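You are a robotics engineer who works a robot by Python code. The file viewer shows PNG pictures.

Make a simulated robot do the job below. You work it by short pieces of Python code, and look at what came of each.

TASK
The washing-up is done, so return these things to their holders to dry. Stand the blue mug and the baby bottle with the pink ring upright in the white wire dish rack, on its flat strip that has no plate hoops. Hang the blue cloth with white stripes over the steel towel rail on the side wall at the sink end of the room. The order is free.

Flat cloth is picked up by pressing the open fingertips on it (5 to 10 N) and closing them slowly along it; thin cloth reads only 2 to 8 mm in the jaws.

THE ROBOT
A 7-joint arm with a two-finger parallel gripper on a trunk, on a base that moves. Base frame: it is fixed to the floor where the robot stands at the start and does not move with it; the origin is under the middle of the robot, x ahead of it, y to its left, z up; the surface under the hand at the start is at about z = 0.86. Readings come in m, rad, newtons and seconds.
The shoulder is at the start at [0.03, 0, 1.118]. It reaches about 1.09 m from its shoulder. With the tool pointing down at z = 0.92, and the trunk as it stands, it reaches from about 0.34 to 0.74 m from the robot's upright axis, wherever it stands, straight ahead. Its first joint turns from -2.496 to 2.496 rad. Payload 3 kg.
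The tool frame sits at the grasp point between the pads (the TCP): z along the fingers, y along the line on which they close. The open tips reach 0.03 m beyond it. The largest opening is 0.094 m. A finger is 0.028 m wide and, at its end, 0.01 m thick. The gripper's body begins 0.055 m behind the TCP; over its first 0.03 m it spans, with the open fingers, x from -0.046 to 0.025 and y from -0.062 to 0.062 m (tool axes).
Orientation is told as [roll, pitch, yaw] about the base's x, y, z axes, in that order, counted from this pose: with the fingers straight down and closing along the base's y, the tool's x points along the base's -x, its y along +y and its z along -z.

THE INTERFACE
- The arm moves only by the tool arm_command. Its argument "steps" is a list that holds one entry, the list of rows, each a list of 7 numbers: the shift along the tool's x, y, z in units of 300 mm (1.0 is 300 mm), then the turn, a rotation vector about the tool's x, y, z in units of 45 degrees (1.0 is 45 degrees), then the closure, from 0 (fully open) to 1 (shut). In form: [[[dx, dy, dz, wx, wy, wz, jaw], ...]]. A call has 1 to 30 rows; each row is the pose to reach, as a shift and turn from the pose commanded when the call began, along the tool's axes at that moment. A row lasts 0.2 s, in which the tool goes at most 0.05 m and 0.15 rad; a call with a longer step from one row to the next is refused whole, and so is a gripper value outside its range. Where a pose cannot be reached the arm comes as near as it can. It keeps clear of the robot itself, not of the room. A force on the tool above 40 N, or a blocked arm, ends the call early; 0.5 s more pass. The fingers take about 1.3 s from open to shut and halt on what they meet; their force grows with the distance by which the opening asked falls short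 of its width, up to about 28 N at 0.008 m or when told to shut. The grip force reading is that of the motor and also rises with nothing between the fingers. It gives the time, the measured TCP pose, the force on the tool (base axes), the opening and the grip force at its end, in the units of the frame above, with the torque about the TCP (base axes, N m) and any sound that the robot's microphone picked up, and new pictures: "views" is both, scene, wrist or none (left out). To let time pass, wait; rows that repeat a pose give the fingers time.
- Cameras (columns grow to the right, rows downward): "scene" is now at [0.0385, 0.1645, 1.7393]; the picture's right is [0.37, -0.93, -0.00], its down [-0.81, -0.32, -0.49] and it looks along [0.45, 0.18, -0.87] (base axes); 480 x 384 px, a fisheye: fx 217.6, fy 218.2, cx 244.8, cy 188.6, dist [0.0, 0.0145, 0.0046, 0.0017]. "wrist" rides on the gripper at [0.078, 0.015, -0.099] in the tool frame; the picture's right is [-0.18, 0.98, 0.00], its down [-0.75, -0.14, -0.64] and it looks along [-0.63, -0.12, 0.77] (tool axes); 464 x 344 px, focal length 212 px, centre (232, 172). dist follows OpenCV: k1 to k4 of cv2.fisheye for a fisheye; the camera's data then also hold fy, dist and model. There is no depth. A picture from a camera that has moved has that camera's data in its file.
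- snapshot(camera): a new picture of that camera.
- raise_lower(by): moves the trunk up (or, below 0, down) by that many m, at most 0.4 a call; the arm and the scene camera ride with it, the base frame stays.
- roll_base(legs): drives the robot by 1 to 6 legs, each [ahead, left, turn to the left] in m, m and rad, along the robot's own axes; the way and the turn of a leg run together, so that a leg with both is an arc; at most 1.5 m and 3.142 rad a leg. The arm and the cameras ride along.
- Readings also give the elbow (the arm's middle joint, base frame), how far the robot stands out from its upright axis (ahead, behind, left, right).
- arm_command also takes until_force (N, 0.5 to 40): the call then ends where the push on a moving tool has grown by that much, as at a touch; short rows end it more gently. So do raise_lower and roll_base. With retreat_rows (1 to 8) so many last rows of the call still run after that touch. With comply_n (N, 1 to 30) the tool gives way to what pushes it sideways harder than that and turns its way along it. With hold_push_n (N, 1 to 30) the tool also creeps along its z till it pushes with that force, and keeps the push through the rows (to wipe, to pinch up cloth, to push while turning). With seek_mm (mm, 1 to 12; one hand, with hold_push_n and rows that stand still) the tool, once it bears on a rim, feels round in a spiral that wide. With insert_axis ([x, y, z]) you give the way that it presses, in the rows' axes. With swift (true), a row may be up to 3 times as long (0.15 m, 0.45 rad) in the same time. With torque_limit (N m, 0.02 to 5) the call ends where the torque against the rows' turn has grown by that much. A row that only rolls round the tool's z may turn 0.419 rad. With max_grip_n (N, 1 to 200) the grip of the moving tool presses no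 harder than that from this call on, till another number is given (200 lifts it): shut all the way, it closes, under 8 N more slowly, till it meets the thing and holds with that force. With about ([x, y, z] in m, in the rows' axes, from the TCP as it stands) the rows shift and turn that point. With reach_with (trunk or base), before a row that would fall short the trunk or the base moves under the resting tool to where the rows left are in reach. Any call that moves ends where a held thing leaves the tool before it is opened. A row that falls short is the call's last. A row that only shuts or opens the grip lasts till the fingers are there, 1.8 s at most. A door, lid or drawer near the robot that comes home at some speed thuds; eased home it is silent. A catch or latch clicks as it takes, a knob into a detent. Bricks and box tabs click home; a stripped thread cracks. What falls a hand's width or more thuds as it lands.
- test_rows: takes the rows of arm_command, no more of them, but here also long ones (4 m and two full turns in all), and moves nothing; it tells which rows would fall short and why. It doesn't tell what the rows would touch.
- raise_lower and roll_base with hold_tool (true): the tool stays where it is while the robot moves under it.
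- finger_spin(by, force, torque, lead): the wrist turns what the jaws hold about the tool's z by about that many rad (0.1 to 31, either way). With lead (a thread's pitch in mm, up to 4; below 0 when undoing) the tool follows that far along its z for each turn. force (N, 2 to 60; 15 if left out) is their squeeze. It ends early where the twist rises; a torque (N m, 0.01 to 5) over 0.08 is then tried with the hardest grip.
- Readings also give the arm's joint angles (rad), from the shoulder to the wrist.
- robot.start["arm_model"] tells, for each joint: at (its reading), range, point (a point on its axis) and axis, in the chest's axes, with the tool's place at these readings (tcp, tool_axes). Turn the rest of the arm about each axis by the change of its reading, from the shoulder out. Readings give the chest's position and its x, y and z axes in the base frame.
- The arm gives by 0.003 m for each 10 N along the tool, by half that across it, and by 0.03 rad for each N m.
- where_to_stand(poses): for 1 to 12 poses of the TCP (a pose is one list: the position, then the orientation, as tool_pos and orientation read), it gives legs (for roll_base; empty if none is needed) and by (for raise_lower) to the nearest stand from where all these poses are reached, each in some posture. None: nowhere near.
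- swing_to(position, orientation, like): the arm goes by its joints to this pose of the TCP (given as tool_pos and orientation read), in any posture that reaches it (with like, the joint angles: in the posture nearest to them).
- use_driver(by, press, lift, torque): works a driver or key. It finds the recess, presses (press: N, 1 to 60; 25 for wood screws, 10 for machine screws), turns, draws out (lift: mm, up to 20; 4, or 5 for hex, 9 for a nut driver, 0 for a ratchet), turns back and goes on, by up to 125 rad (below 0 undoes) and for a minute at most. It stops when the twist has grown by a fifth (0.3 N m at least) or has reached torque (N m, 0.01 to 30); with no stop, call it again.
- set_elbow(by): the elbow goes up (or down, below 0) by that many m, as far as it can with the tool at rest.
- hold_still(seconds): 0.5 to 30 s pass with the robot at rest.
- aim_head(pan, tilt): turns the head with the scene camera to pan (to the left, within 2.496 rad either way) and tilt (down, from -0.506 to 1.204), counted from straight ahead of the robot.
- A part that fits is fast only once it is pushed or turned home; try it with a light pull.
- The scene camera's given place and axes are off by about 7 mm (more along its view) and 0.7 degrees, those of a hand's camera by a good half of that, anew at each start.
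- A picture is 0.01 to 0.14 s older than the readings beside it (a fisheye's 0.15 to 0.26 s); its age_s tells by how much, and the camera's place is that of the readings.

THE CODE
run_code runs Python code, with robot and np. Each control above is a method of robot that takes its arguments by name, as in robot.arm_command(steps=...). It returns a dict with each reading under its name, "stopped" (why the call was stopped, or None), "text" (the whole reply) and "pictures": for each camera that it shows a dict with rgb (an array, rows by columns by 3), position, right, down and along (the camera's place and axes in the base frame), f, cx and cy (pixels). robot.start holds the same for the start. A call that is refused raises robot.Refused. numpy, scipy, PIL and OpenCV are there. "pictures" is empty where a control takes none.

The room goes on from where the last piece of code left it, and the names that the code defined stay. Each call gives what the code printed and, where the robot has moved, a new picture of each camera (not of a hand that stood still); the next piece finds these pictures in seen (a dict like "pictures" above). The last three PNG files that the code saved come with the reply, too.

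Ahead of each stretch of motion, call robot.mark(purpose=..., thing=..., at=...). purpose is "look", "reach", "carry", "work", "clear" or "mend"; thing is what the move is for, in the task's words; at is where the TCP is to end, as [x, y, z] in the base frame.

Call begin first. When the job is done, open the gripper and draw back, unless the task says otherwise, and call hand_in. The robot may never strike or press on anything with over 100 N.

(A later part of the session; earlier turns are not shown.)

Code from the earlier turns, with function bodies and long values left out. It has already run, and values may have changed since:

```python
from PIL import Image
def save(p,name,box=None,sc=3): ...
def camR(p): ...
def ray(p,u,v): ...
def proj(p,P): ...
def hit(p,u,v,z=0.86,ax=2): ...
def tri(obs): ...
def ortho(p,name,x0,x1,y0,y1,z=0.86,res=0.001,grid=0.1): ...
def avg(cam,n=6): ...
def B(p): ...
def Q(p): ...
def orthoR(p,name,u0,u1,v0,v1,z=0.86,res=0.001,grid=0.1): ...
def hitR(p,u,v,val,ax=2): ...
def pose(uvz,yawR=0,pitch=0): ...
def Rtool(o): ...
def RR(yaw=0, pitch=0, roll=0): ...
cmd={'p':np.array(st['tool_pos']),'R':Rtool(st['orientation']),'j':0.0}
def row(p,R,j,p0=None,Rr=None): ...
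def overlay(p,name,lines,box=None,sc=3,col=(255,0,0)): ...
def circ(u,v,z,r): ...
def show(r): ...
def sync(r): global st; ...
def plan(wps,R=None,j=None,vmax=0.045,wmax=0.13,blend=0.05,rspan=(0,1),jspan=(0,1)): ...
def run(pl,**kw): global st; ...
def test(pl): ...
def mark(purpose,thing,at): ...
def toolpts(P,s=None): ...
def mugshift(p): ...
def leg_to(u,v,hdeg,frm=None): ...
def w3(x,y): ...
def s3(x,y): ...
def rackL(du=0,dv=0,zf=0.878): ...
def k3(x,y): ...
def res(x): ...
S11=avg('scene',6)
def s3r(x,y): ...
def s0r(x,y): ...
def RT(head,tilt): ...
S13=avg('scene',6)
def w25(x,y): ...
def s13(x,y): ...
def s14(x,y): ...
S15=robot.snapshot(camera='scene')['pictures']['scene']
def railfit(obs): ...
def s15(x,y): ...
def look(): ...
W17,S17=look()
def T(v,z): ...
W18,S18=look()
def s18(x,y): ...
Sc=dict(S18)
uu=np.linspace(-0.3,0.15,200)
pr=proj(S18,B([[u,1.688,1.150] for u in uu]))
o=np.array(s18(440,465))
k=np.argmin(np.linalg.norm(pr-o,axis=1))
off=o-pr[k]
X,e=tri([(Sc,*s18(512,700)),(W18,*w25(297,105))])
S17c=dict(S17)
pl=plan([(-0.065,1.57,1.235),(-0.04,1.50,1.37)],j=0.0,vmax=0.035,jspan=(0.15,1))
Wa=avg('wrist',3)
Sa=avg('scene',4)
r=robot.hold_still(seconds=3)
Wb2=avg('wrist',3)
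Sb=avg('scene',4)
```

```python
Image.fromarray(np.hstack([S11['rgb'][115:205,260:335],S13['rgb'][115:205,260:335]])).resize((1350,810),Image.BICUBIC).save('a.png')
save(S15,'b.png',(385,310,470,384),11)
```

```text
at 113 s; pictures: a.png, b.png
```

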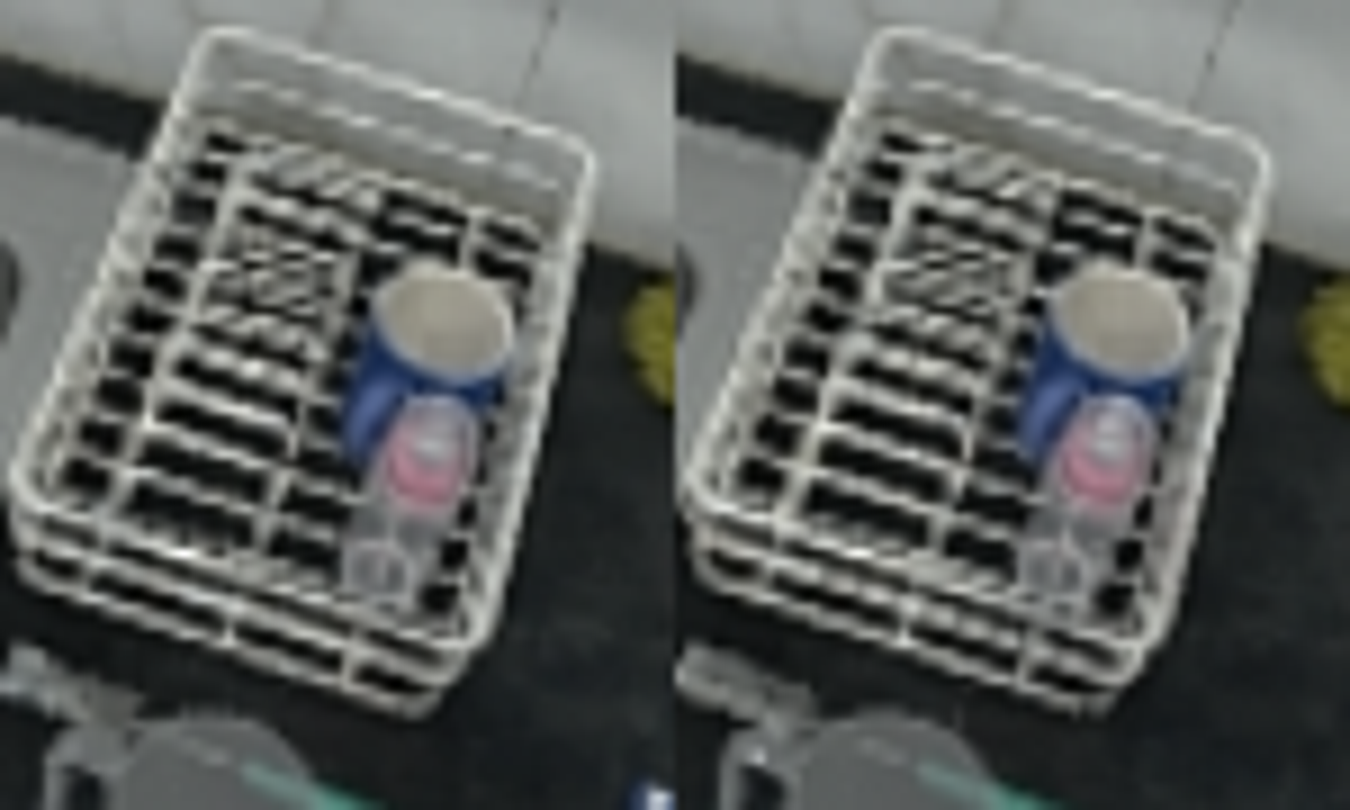

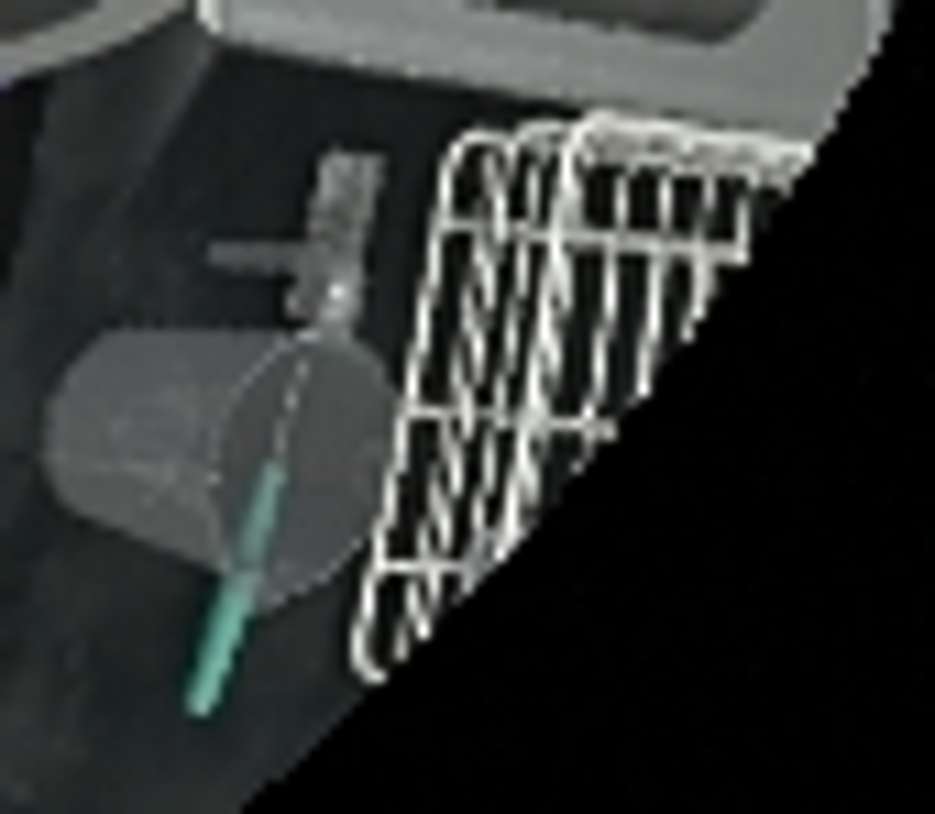

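Request:
hand_in()

```text
Handed in.
```

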